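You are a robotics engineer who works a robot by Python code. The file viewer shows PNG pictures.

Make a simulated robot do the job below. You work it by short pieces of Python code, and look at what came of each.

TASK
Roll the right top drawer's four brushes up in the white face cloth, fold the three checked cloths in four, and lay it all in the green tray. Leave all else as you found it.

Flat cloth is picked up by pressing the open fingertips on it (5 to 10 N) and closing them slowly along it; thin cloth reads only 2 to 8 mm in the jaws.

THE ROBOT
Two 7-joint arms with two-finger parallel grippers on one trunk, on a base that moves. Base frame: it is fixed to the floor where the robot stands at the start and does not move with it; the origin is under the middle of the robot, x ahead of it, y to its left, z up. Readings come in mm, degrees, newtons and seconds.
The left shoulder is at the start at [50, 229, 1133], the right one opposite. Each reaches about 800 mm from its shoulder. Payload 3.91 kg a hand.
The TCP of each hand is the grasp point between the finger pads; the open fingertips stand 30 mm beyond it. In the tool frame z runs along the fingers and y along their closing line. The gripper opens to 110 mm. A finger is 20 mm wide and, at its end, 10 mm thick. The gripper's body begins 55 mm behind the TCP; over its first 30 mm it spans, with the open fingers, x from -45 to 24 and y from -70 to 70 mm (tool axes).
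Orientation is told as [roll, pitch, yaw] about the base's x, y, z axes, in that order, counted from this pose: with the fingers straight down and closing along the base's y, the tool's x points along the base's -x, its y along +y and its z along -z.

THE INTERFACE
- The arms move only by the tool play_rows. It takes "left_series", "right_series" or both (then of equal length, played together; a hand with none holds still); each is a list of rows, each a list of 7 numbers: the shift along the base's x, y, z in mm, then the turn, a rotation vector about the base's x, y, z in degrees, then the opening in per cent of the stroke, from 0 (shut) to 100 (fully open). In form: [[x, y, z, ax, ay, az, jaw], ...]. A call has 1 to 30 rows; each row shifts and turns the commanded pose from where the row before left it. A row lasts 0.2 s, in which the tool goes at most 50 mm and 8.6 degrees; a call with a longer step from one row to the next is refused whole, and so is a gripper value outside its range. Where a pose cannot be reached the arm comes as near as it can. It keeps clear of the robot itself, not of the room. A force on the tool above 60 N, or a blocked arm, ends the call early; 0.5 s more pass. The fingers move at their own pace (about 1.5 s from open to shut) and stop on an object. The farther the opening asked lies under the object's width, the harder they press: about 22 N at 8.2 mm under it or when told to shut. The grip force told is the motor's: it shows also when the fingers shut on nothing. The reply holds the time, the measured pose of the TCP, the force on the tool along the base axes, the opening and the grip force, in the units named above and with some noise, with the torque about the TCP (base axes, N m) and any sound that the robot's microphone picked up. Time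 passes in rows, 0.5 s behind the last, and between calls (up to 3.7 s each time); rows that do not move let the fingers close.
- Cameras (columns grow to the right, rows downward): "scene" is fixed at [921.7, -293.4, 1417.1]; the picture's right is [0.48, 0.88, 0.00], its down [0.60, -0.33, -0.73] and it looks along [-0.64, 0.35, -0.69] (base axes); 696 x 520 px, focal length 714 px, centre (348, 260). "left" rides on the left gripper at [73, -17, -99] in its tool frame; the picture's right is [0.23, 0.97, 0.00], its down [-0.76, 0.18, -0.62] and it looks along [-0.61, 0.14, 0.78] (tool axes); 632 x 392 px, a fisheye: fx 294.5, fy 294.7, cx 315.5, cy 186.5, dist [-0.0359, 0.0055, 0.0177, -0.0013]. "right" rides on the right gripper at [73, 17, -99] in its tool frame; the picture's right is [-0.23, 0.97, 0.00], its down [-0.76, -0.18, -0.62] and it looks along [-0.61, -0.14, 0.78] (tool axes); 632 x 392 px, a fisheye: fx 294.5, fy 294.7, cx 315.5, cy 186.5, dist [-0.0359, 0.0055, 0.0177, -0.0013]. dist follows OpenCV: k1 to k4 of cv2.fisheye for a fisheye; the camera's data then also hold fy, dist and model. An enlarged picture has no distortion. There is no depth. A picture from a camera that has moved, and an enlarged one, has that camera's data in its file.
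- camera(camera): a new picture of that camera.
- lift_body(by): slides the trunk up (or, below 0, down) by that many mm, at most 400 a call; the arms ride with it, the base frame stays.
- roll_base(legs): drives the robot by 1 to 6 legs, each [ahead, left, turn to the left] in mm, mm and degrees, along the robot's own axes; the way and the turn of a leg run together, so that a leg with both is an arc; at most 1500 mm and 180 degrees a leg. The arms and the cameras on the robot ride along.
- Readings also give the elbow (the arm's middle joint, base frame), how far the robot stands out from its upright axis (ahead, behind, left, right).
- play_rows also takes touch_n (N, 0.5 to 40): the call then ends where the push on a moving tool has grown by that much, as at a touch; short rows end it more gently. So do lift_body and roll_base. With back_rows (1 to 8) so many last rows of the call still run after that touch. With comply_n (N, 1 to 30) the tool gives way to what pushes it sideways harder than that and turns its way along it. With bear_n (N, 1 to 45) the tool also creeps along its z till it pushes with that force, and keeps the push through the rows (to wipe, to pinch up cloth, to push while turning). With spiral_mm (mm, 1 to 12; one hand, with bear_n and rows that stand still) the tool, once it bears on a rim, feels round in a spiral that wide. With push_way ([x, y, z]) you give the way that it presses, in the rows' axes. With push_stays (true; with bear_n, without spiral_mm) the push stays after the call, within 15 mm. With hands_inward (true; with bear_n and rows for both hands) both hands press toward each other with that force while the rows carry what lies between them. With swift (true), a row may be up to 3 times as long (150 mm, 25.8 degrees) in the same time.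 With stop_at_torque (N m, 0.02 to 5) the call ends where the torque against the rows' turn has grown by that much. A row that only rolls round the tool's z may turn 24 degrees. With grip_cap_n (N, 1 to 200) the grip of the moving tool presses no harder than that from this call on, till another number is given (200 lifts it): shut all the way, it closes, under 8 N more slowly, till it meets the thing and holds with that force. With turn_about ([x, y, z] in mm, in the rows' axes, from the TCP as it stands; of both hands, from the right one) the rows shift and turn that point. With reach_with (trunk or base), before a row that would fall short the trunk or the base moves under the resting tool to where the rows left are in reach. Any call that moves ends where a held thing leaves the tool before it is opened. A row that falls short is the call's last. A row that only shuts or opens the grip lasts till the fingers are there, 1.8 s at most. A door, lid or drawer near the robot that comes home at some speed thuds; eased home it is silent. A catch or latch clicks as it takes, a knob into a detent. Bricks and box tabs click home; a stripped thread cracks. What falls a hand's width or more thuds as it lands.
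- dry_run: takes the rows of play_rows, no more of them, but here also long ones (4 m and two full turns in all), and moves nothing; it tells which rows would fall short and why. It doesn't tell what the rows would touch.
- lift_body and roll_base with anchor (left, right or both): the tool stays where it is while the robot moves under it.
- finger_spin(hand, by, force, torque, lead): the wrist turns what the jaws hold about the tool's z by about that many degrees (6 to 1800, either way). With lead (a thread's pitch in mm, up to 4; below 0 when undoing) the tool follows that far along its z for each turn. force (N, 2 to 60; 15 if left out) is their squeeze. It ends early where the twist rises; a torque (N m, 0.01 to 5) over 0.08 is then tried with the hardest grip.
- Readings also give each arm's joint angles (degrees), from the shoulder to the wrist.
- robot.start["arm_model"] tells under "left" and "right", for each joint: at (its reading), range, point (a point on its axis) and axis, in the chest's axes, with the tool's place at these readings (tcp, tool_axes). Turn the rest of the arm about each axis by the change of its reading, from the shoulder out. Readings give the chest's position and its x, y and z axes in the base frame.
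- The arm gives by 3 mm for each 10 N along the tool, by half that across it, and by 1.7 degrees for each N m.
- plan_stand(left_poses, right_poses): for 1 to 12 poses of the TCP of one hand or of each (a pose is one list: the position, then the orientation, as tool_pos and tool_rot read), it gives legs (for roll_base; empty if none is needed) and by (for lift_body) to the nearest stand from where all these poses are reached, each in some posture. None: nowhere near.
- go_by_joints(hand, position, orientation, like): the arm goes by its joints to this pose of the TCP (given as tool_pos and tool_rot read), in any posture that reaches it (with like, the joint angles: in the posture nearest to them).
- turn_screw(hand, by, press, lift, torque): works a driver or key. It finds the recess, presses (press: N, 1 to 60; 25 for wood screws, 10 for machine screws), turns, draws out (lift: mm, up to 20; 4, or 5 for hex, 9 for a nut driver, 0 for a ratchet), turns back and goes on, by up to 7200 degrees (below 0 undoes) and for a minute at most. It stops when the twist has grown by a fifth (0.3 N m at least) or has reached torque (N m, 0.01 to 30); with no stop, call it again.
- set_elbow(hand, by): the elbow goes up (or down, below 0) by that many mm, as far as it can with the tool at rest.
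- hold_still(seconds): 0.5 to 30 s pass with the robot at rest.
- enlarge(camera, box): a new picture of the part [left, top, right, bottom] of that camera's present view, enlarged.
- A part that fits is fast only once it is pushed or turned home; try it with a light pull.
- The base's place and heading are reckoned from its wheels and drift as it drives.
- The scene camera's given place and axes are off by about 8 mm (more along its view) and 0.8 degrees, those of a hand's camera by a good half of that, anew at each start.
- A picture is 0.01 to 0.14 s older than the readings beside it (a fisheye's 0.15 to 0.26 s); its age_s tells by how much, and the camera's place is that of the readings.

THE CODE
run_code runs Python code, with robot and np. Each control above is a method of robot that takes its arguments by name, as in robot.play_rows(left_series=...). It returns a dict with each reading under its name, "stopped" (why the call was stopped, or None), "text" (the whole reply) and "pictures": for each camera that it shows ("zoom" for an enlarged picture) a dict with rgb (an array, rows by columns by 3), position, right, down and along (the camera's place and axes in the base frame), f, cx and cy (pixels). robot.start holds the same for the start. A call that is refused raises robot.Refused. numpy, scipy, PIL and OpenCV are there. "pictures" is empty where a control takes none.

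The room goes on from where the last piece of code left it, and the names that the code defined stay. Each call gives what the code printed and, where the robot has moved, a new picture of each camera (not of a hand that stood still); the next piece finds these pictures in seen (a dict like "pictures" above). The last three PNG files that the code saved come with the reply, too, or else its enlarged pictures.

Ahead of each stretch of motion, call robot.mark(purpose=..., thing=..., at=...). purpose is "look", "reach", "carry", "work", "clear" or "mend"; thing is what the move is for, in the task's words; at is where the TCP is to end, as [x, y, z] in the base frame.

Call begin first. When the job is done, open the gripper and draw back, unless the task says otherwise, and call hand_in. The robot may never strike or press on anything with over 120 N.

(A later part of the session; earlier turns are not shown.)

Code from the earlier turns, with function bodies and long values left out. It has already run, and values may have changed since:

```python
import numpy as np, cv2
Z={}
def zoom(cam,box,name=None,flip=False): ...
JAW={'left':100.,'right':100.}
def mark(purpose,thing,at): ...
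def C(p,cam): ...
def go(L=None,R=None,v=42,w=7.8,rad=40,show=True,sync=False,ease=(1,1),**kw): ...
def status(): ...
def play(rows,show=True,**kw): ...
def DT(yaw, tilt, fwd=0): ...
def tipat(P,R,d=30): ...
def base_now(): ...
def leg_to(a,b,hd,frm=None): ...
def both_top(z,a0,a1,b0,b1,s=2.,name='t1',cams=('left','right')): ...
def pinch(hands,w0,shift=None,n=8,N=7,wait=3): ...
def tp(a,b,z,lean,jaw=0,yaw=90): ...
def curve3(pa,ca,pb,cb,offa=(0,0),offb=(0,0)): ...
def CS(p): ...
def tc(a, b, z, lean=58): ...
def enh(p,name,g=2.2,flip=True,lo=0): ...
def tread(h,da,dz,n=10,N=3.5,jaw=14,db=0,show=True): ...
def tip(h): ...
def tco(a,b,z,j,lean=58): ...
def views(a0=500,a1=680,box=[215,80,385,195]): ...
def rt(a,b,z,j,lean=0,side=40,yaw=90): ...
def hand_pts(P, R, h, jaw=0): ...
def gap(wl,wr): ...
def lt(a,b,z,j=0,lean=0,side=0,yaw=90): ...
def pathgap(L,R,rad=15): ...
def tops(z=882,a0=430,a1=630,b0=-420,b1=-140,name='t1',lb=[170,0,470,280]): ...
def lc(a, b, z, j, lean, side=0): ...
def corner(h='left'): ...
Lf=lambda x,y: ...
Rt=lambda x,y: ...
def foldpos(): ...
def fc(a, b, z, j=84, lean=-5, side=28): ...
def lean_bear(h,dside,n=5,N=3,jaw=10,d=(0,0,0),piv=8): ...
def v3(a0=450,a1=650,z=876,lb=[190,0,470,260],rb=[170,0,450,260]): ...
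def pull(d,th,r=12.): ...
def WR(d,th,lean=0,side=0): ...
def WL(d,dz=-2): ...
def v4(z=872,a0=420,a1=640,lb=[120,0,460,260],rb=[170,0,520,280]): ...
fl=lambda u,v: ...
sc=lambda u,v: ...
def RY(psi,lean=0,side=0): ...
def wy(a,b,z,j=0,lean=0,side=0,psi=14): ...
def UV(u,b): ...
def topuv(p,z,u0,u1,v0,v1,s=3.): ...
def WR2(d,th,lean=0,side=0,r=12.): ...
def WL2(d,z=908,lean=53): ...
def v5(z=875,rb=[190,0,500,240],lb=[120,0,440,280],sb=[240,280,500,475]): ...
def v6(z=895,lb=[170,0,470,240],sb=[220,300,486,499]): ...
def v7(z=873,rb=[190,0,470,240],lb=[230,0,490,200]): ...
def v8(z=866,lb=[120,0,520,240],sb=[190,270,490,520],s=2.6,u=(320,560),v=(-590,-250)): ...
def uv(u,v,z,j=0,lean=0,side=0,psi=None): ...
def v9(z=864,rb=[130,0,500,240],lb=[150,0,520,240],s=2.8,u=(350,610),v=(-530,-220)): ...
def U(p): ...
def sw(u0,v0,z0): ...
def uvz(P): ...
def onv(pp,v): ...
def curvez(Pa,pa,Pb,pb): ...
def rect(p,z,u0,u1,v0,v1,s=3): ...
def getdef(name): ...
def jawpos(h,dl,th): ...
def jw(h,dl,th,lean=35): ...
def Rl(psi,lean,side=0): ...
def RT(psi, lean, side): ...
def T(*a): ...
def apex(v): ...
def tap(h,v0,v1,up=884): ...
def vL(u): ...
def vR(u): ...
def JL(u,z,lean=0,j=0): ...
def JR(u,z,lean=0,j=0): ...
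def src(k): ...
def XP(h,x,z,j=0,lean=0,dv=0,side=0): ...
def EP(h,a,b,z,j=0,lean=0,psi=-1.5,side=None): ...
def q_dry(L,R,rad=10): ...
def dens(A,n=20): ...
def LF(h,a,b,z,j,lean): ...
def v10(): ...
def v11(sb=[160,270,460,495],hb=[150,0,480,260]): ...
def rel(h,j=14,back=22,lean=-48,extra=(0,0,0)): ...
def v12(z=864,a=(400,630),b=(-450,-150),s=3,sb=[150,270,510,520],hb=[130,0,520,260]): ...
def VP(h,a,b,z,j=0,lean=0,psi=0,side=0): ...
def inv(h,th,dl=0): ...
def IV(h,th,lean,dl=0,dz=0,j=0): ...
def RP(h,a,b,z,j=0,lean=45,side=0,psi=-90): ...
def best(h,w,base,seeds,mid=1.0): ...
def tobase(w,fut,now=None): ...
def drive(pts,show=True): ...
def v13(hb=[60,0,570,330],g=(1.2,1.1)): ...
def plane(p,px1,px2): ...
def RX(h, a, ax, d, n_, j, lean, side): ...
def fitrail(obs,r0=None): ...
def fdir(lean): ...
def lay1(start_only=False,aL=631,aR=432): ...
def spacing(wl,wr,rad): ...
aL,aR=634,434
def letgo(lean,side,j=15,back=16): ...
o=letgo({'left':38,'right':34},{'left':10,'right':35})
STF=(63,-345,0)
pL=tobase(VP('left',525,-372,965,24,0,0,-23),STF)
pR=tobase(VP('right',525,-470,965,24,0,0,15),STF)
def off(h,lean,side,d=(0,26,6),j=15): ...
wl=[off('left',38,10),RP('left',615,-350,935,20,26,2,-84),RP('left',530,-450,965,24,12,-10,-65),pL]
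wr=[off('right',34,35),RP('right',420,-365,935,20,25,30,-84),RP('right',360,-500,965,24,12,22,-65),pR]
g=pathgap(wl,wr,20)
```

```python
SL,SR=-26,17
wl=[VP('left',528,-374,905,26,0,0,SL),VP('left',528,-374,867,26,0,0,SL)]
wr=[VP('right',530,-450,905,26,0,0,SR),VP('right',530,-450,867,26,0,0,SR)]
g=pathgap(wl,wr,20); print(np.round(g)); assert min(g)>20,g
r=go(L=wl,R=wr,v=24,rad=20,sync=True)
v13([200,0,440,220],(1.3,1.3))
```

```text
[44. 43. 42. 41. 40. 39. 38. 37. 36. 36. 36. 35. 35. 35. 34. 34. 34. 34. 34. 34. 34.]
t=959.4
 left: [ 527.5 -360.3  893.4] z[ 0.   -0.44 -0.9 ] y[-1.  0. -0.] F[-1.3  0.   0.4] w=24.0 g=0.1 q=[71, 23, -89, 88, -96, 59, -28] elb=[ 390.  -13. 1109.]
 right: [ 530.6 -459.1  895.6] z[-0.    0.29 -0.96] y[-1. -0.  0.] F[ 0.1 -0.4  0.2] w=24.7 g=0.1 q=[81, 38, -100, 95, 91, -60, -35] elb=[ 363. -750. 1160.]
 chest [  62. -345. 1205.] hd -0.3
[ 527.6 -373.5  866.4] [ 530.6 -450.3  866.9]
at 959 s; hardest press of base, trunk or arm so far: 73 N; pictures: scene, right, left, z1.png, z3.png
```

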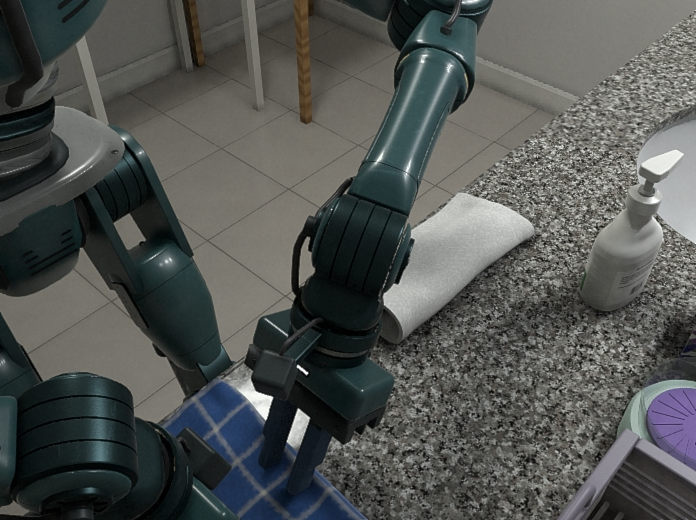

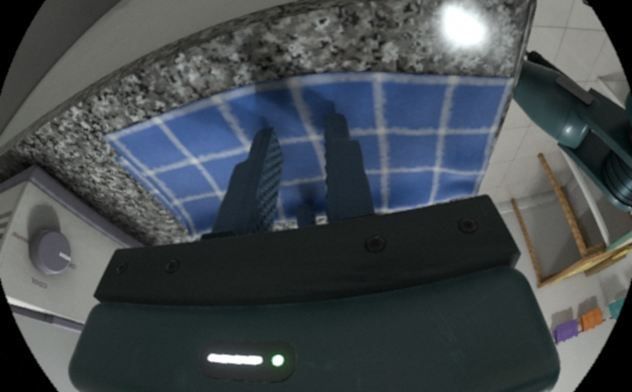

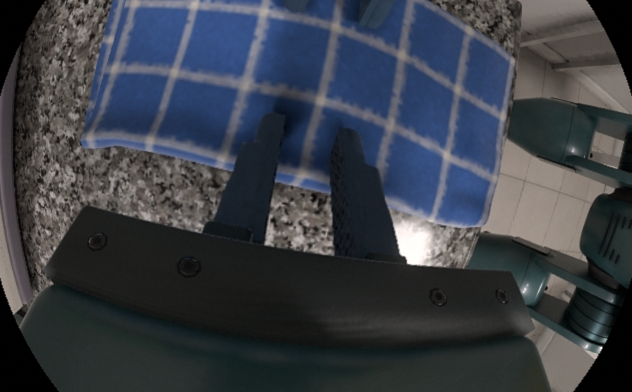

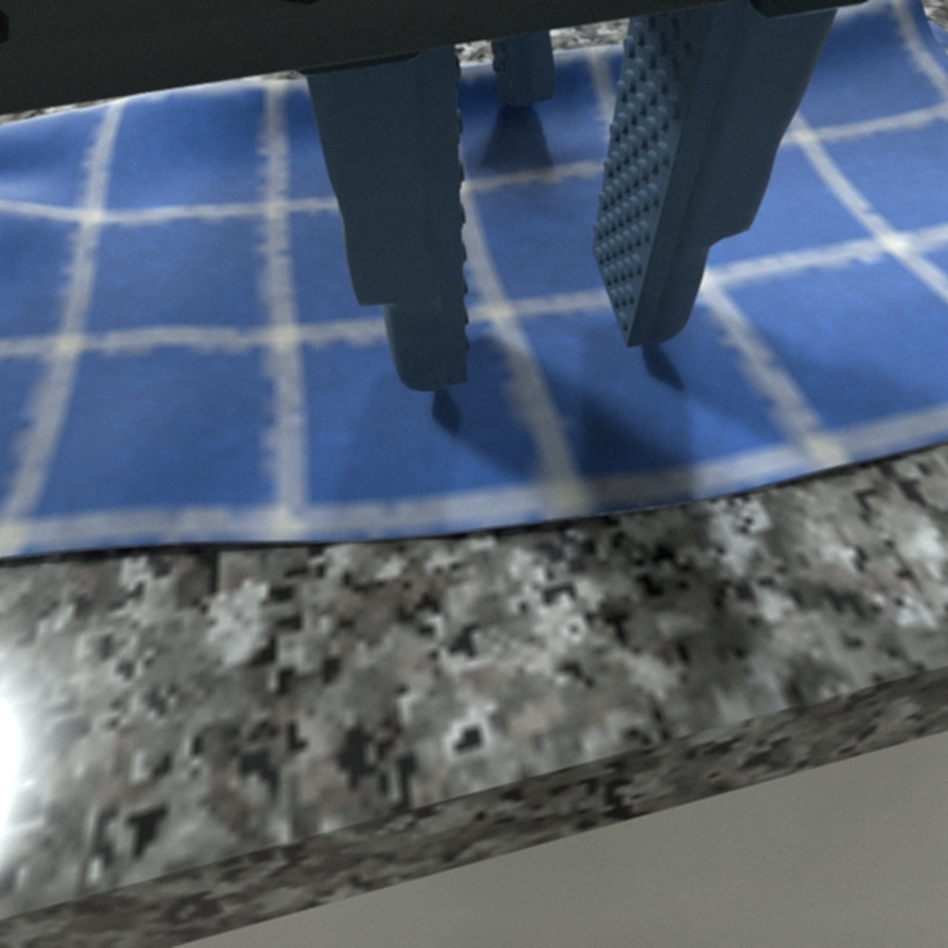

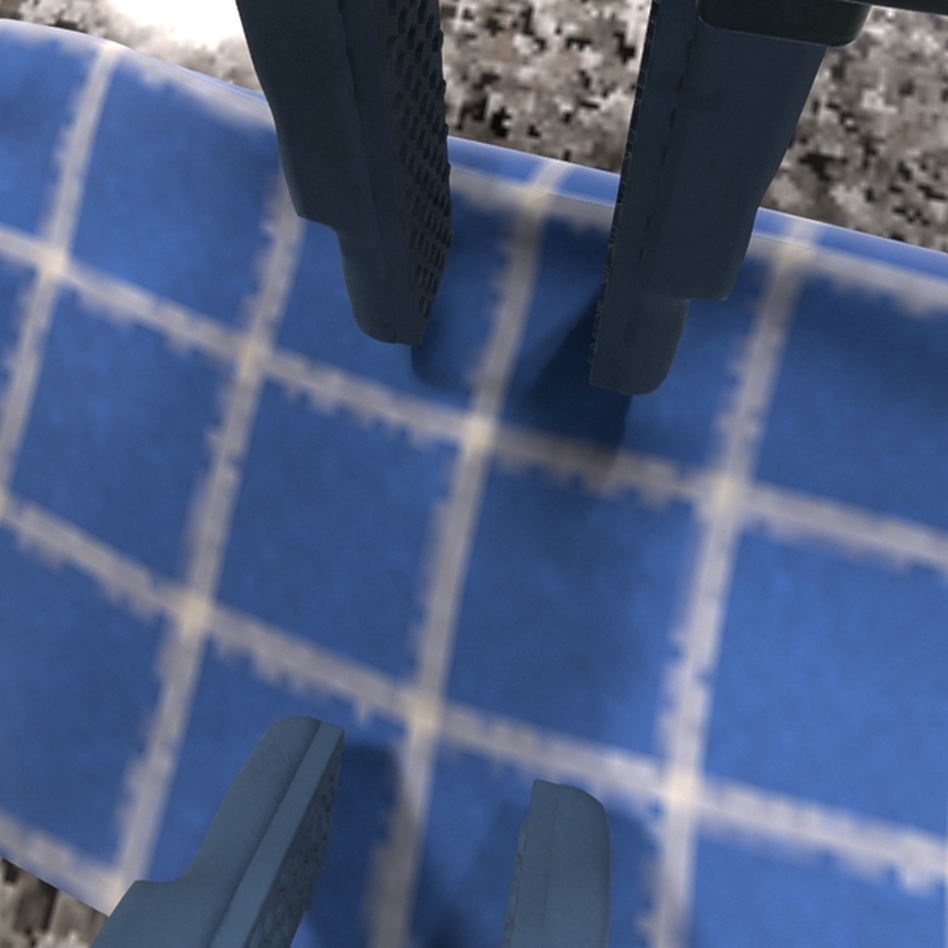

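```python
def pinch2(w0=24.5,n=9,N=6,wait=4,hands=('left','right')):
    rows={h+'_series':[[0,0,0,0,0,0,JAW[h]]]*wait+[[0,0,0,0,0,0,w0*(1-(i+1)/n)/1.1] for i in range(n)]+[[0,0,0,0,0,0,0]] for h in hands}
    return play(rows,bear_n=N,push_way=[0,0,-1])
r=pinch2()
v13([200,0,440,220],(1.3,1.3))
```

```text
t=964.2
 left: [ 527.6 -361.   890.9] z[ 0.   -0.44 -0.9 ] y[-1.  0. -0.] F[-2.6 -0.4  7.7] w=2.2 g=21.5 q=[70, 23, -89, 88, -96, 59, -28] elb=[ 390.  -14. 1107.]
 right: [ 530.3 -458.6  890.9] z[-0.    0.3  -0.95] y[-1. -0.  0.] F[-0.   0.9  4.8] w=2.0 g=13.8 q=[80, 38, -100, 94, 91, -60, -36] elb=[ 364. -749. 1156.]
 chest [  61. -345. 1205.] hd -0.3
[ 527.7 -374.3  864. ] [ 530.2 -449.7  862.3]
at 964 s; hardest press of base, trunk or arm so far: 73 N; pictures: scene, right, left, z1.png, z3.png
```

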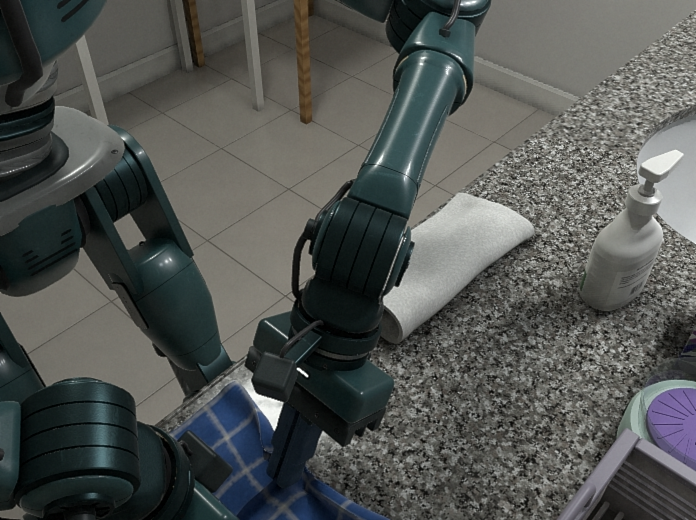

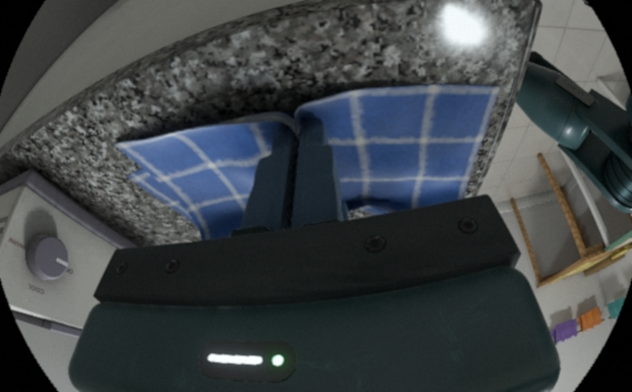

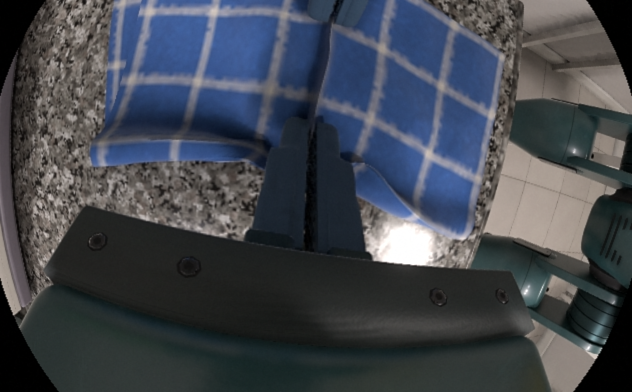

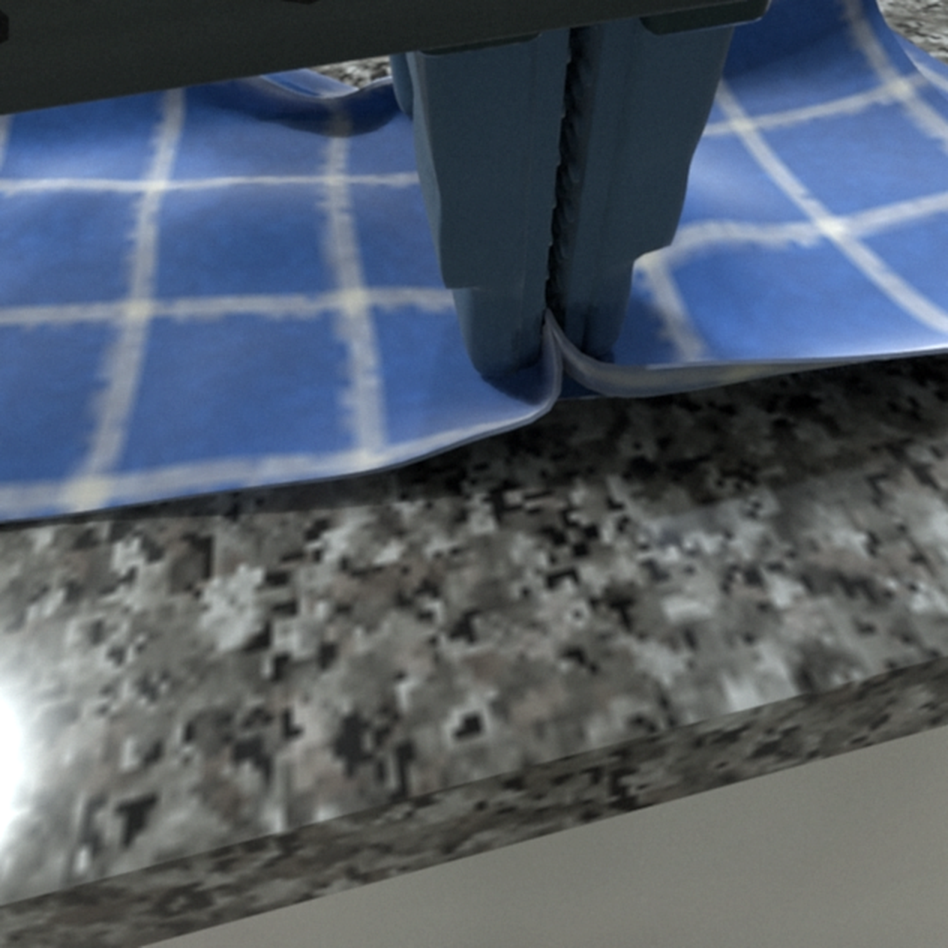

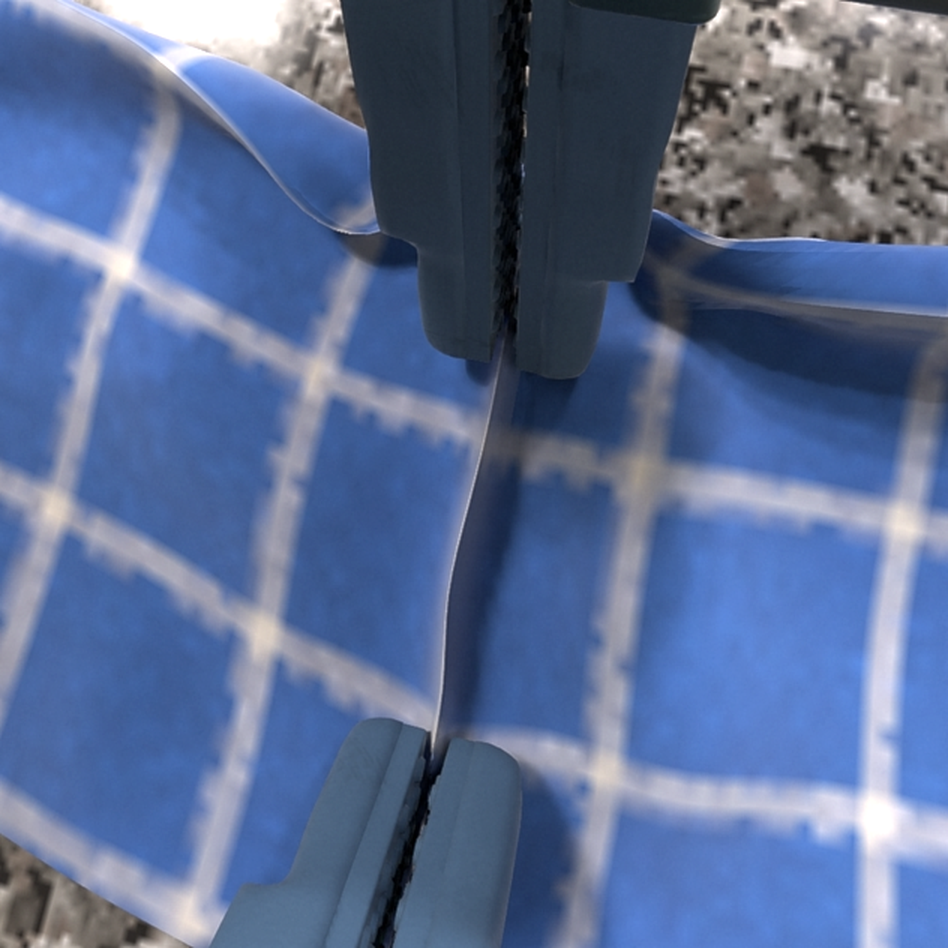

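```python
p=zoom('right',[100,40,530,200],'z1'); enh(p,'z1',1.8,True); pr=C(p,'right')
p=zoom('right',[240,70,380,150],'z4'); enh(p,'z4',2.8,True); pr4=C(p,'right')
v12(860,a=(390,680),b=(-540,-300)); enh(Z['z4'],'z4',2.8,True)
```

```text
[ 527.7 -374.3  864. ] [ 530.2 -449.7  862.3]
at 964 s; hardest press of base, trunk or arm so far: 73 N; pictures: z3.png, t1.png, z4.png
```

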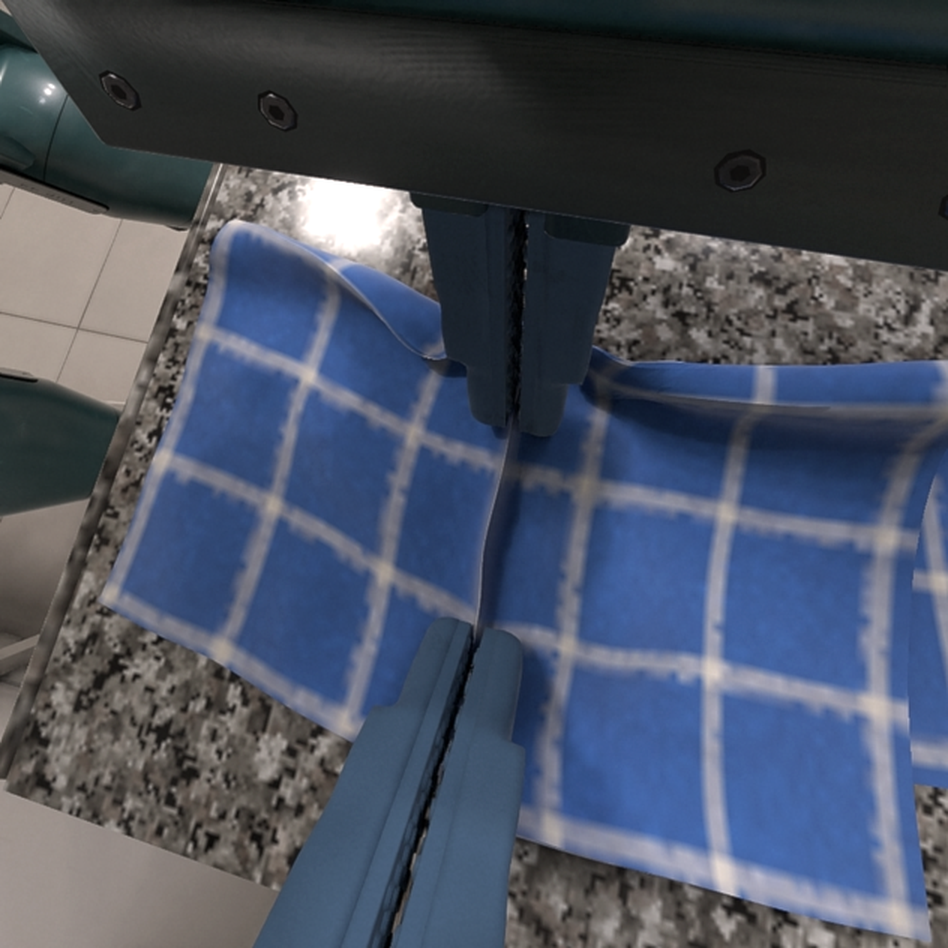

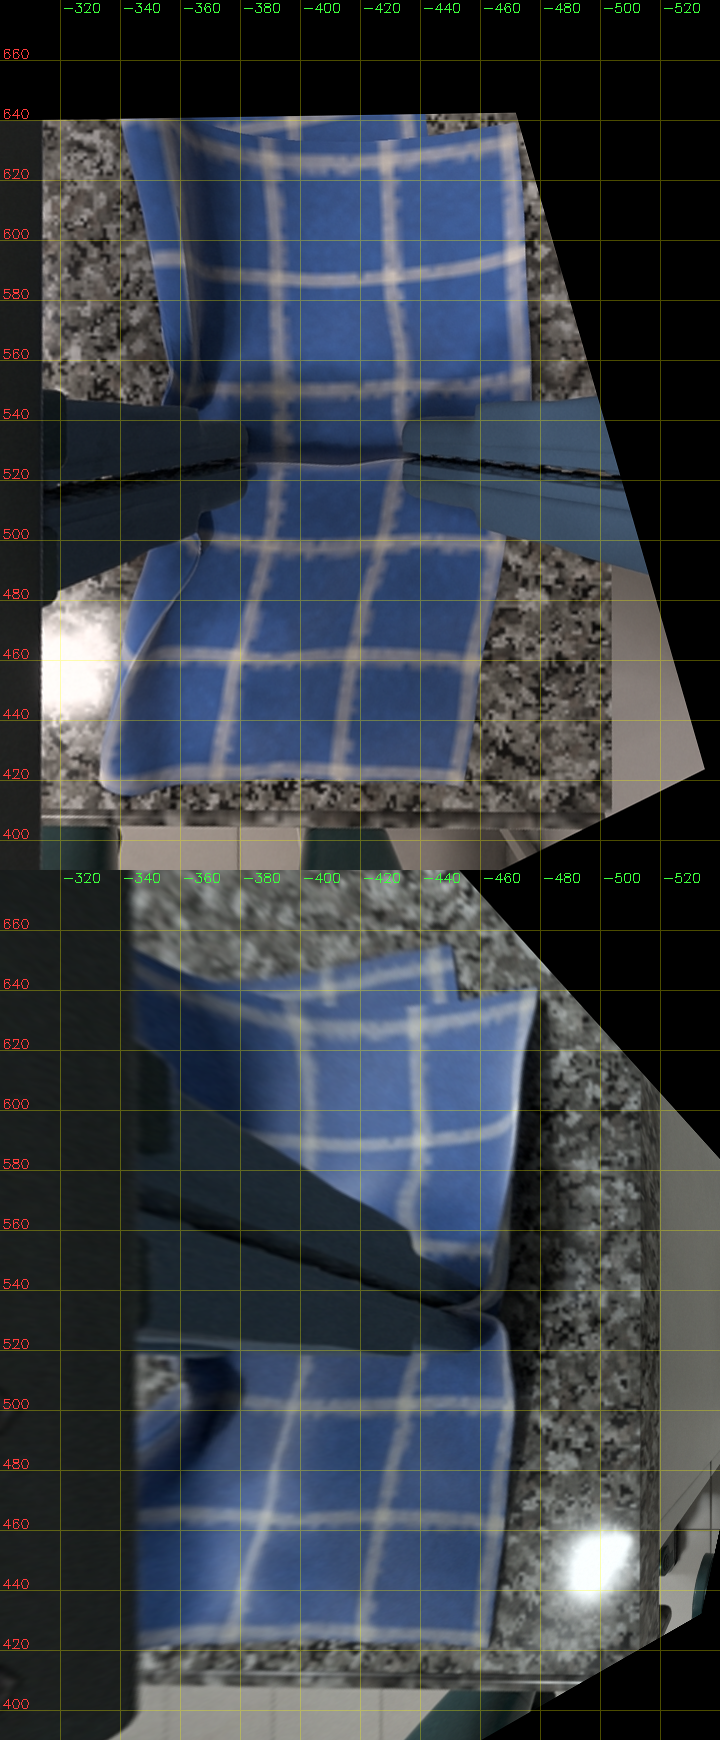

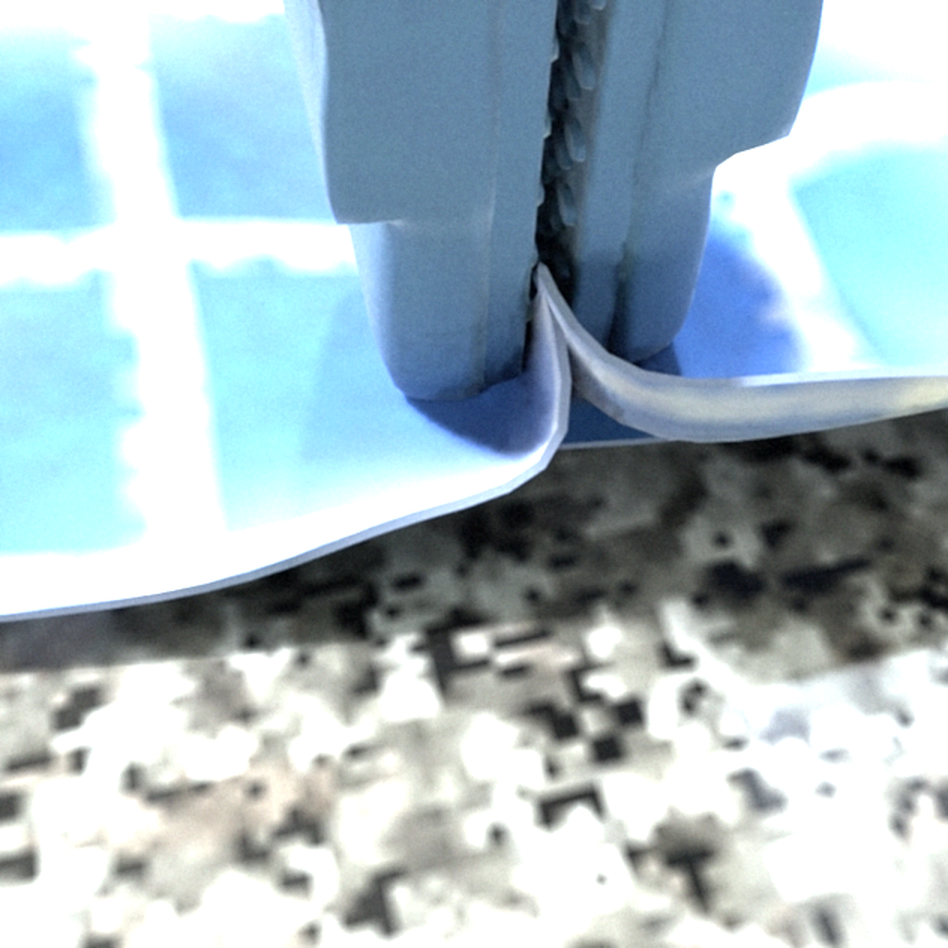

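```python
import time, inspect
status()
```

```text
t=964.2
 left: [ 527.6 -361.   890.9] z[ 0.   -0.44 -0.9 ] y[-1.  0. -0.] F[-2.6 -0.4  7.7] w=2.2 g=21.5 q=[70, 23, -89, 88, -96, 59, -28] elb=[ 390.  -14. 1107.]
 right: [ 530.3 -458.6  890.9] z[-0.    0.3  -0.95] y[-1. -0.  0.] F[-0.   0.9  4.8] w=2.0 g=13.8 q=[80, 38, -100, 94, 91, -60, -36] elb=[ 364. -749. 1156.]
 chest [  61. -345. 1205.] hd -0.3
at 964 s; hardest press of base, trunk or arm so far: 73 N; pictures: none, as the robot has not moved
```

```python
zoom('scene',[120,230,520,520],'z2'); v13(hb=[0,0,632,392])
```

```text
[ 527.7 -374.3  864. ] [ 530.2 -449.7  862.3]
at 964 s; hardest press of base, trunk or arm so far: 73 N; pictures: z2.png, z1.png, z3.png
```

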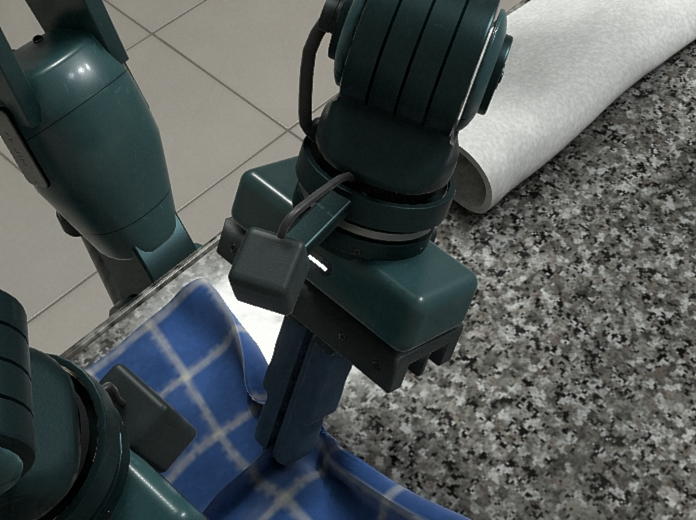

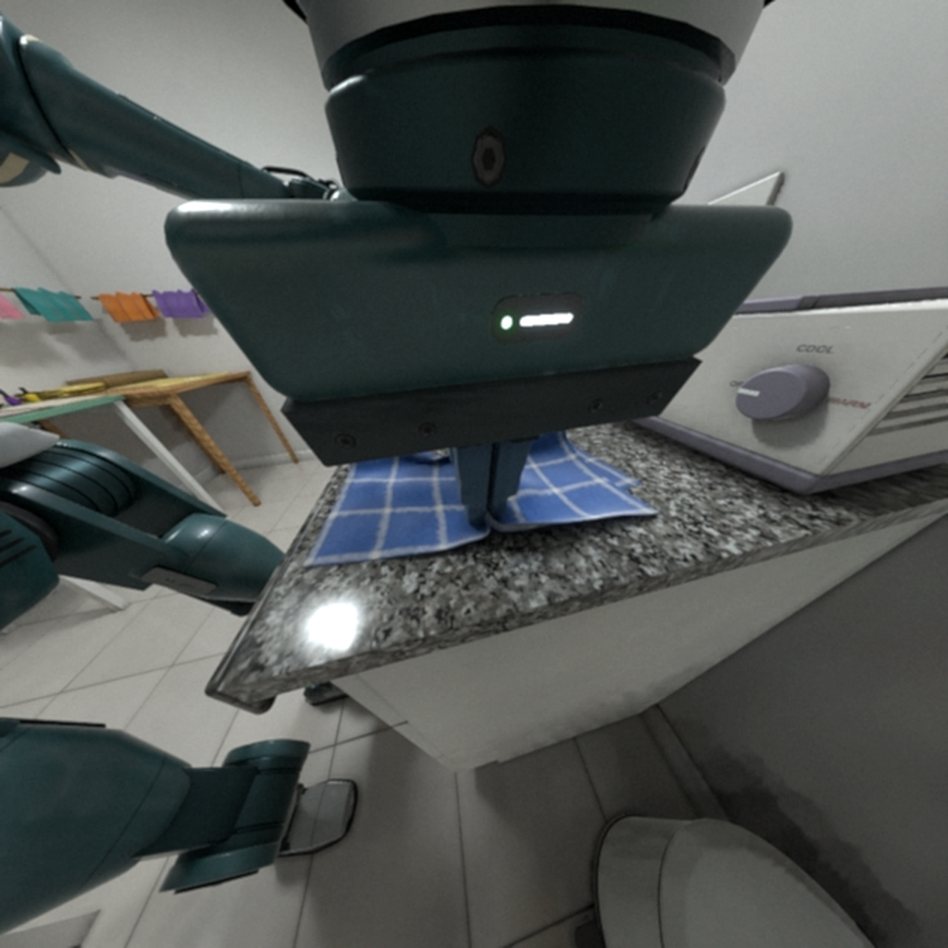

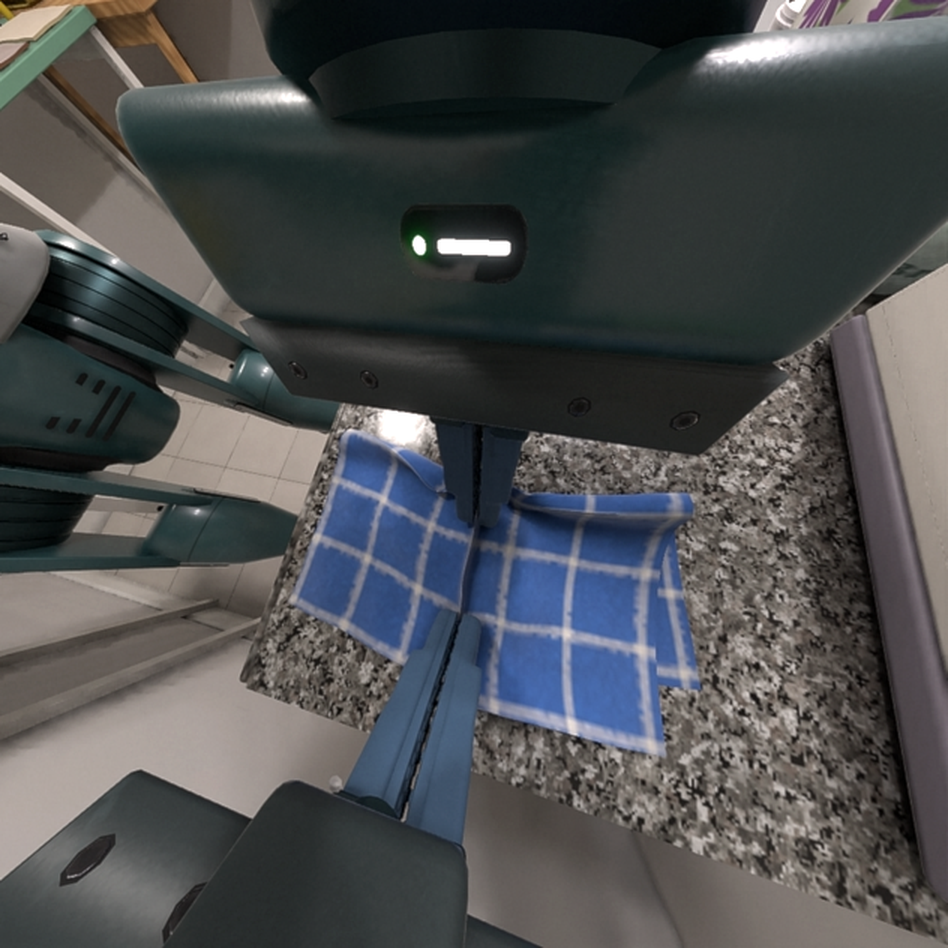

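```python
tl,tr=tip('left'),tip('right')
mark('work','blue checked cloth',(tr[0]-32,tr[1]-9,tr[2]+33))
L=[VP('left',tl[0]-3,tl[1]+1,tl[2]+5,0,0,0,-26),VP('left',tl[0]-33,tl[1]+2,tl[2]+5,0,0,0,-26)]
R=[VP('right',tr[0]-3,tr[1]+1,tr[2]+5,0,0,0,17),VP('right',tr[0]-33,tr[1]+2,tr[2]+5,0,0,0,17)]
go(L=L,R=R,v=8,rad=2,sync=True)
v12(z=861,a=(360,660),b=(-510,-310),hb=[60,0,570,330])
```

```text
t=966.0
 left: [ 494.6 -358.5  892.9] z[-0.   -0.44 -0.9 ] y[-1.  0.  0.] F[-1.  -1.   0.4] w=2.0 g=22.1 q=[70, 26, -90, 96, -99, 58, -22] elb=[ 384.    1. 1107.]
 right: [ 496.9 -456.7  893. ] z[ 0.    0.29 -0.96] y[-1. -0. -0.] F[0.2 0.5 0.2] w=2.0 g=14.2 q=[80, 41, -101, 103, 87, -59, -29] elb=[ 354. -763. 1159.]
 chest [  62. -346. 1205.] hd -0.3
[ 494.5 -371.6  865.9] [ 497.  -448.   864.3]
at 966 s; hardest press of base, trunk or arm so far: 73 N; pictures: scene, right, left, z1.png, z3.png, t1.png
```

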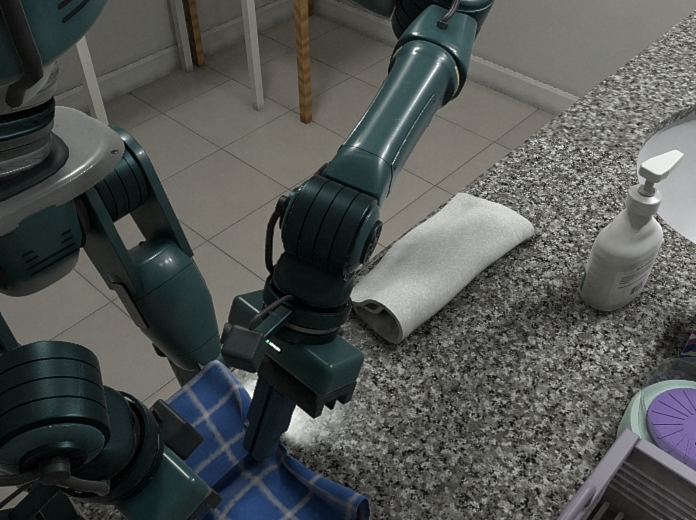

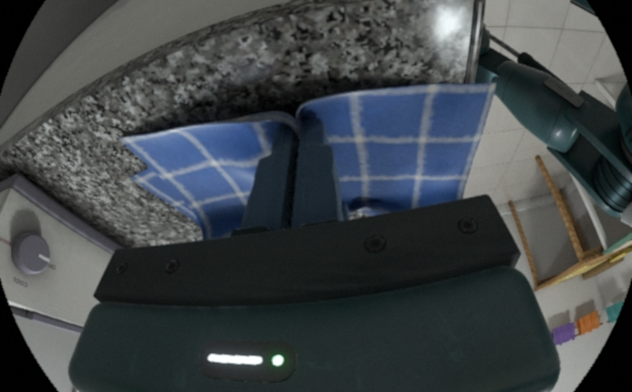

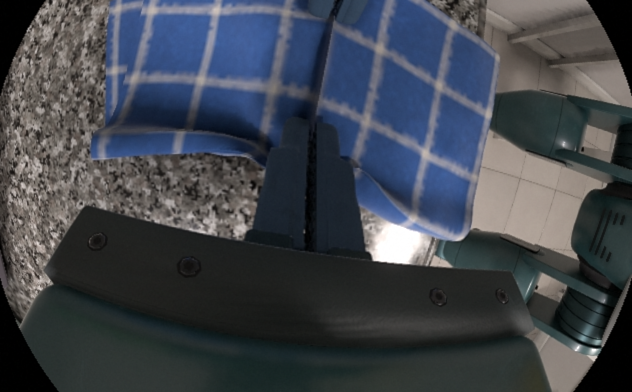

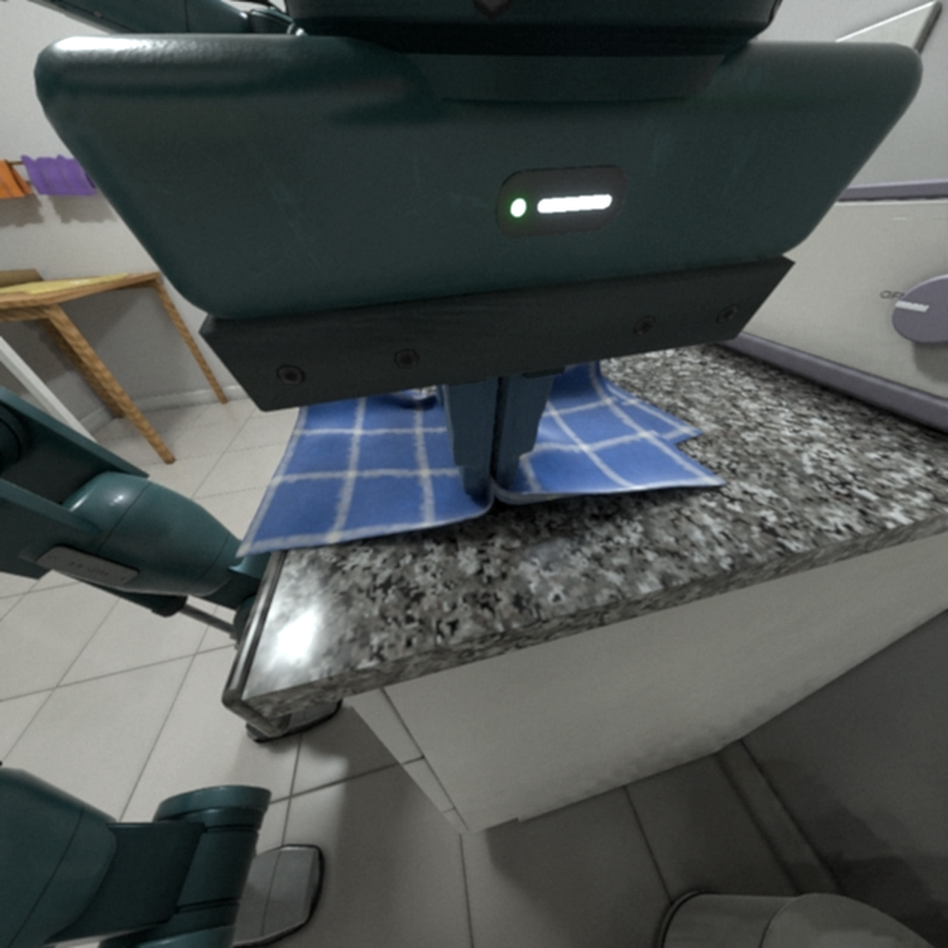

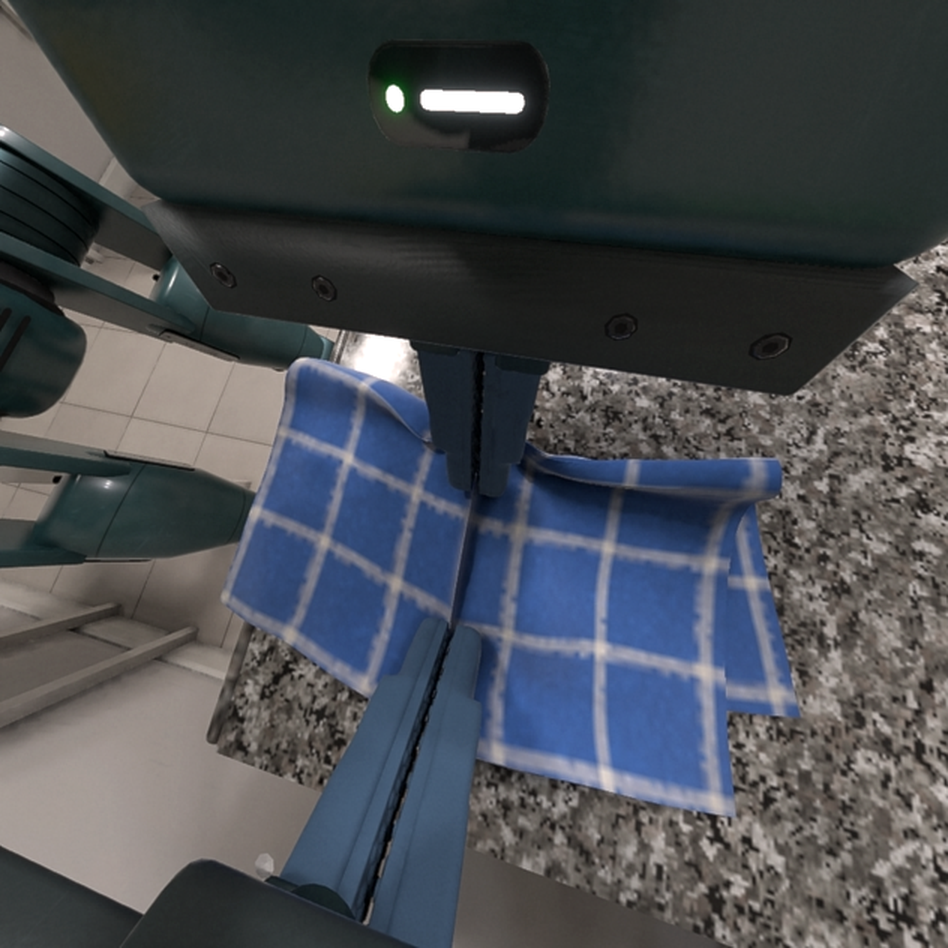

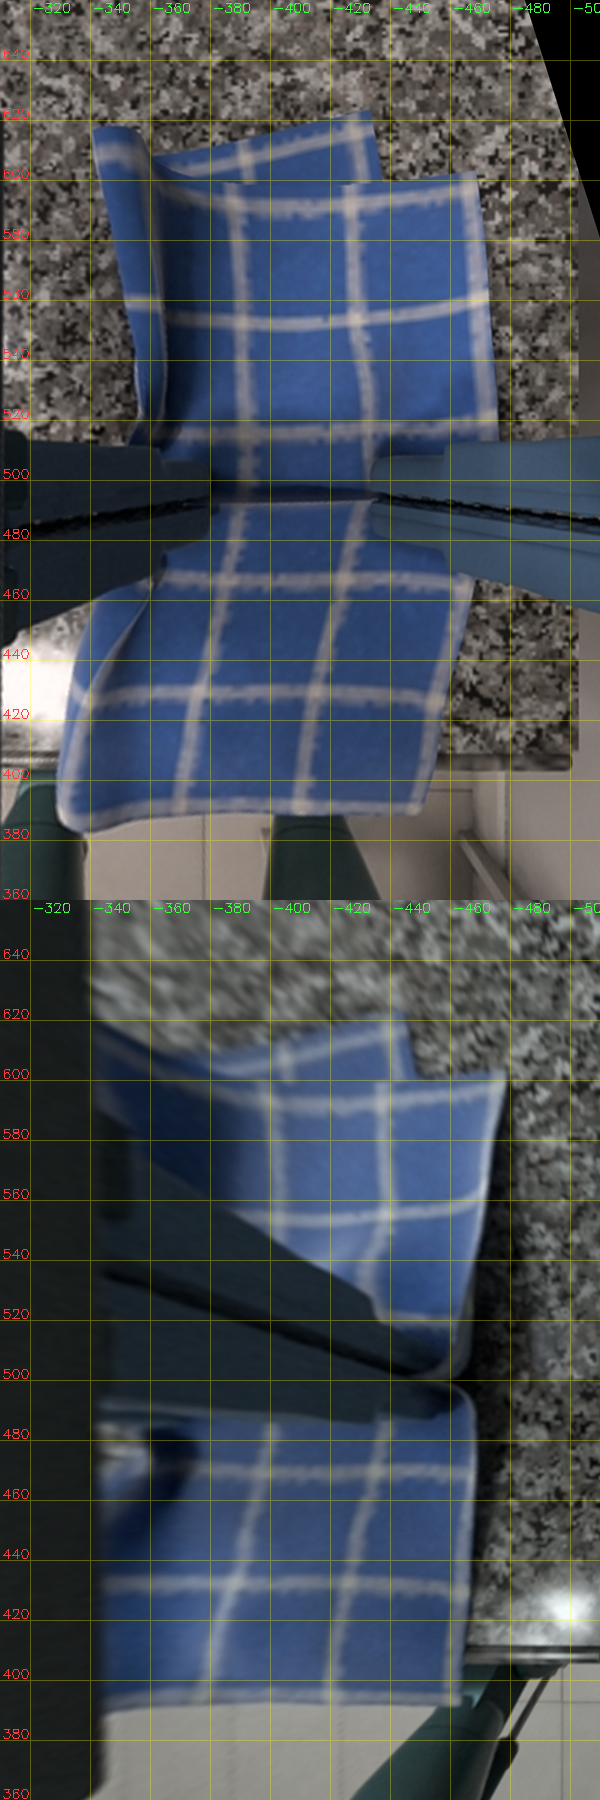

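```python
tl,tr=tip('left'),tip('right')
mark('work','blue checked cloth',(tr[0]+8,tr[1]+10,tr[2]+29))
L=[VP('left',tl[0]+0,tl[1]+18,tl[2]+2,0,0,6,-26)]
R=[VP('right',tr[0]+8,tr[1]+18.5,tr[2]+1,0,0,6,17)]
print(np.round(pathgap(L,R)))
go(L=L,R=R,v=5,w=2,rad=2,sync=True)
v12(z=861,a=(360,660),b=(-500,-300),hb=[60,0,570,330])
```

```text
[35. 35. 35. 35. 35. 35. 35. 35. 35. 35. 35. 35. 35. 35. 35. 35. 36. 36. 36. 36. 36.]
t=968.4
 left: [ 493.1 -340.7  894.5] z[ 0.05 -0.44 -0.9 ] y[-0.99 -0.11 -0.  ] F[-1.1 -0.5  0.2] w=2.0 g=22.1 q=[70, 30, -91, 101, -103, 58, -14] elb=[ 375.   20. 1109.]
 right: [ 505.8 -438.   893.7] z[-0.03  0.29 -0.96] y[-1.   -0.1   0.01] F[-0.1 -0.2  0.4] w=2.0 g=14.3 q=[80, 36, -100, 98, 90, -61, -36] elb=[ 367. -744. 1155.]
 chest [  62. -346. 1205.] hd -0.3
[ 494.5 -353.8  867.5] [ 504.8 -429.3  865. ]
at 968 s; hardest press of base, trunk or arm so far: 73 N; pictures: scene, right, left, z1.png, z3.png, t1.png
```

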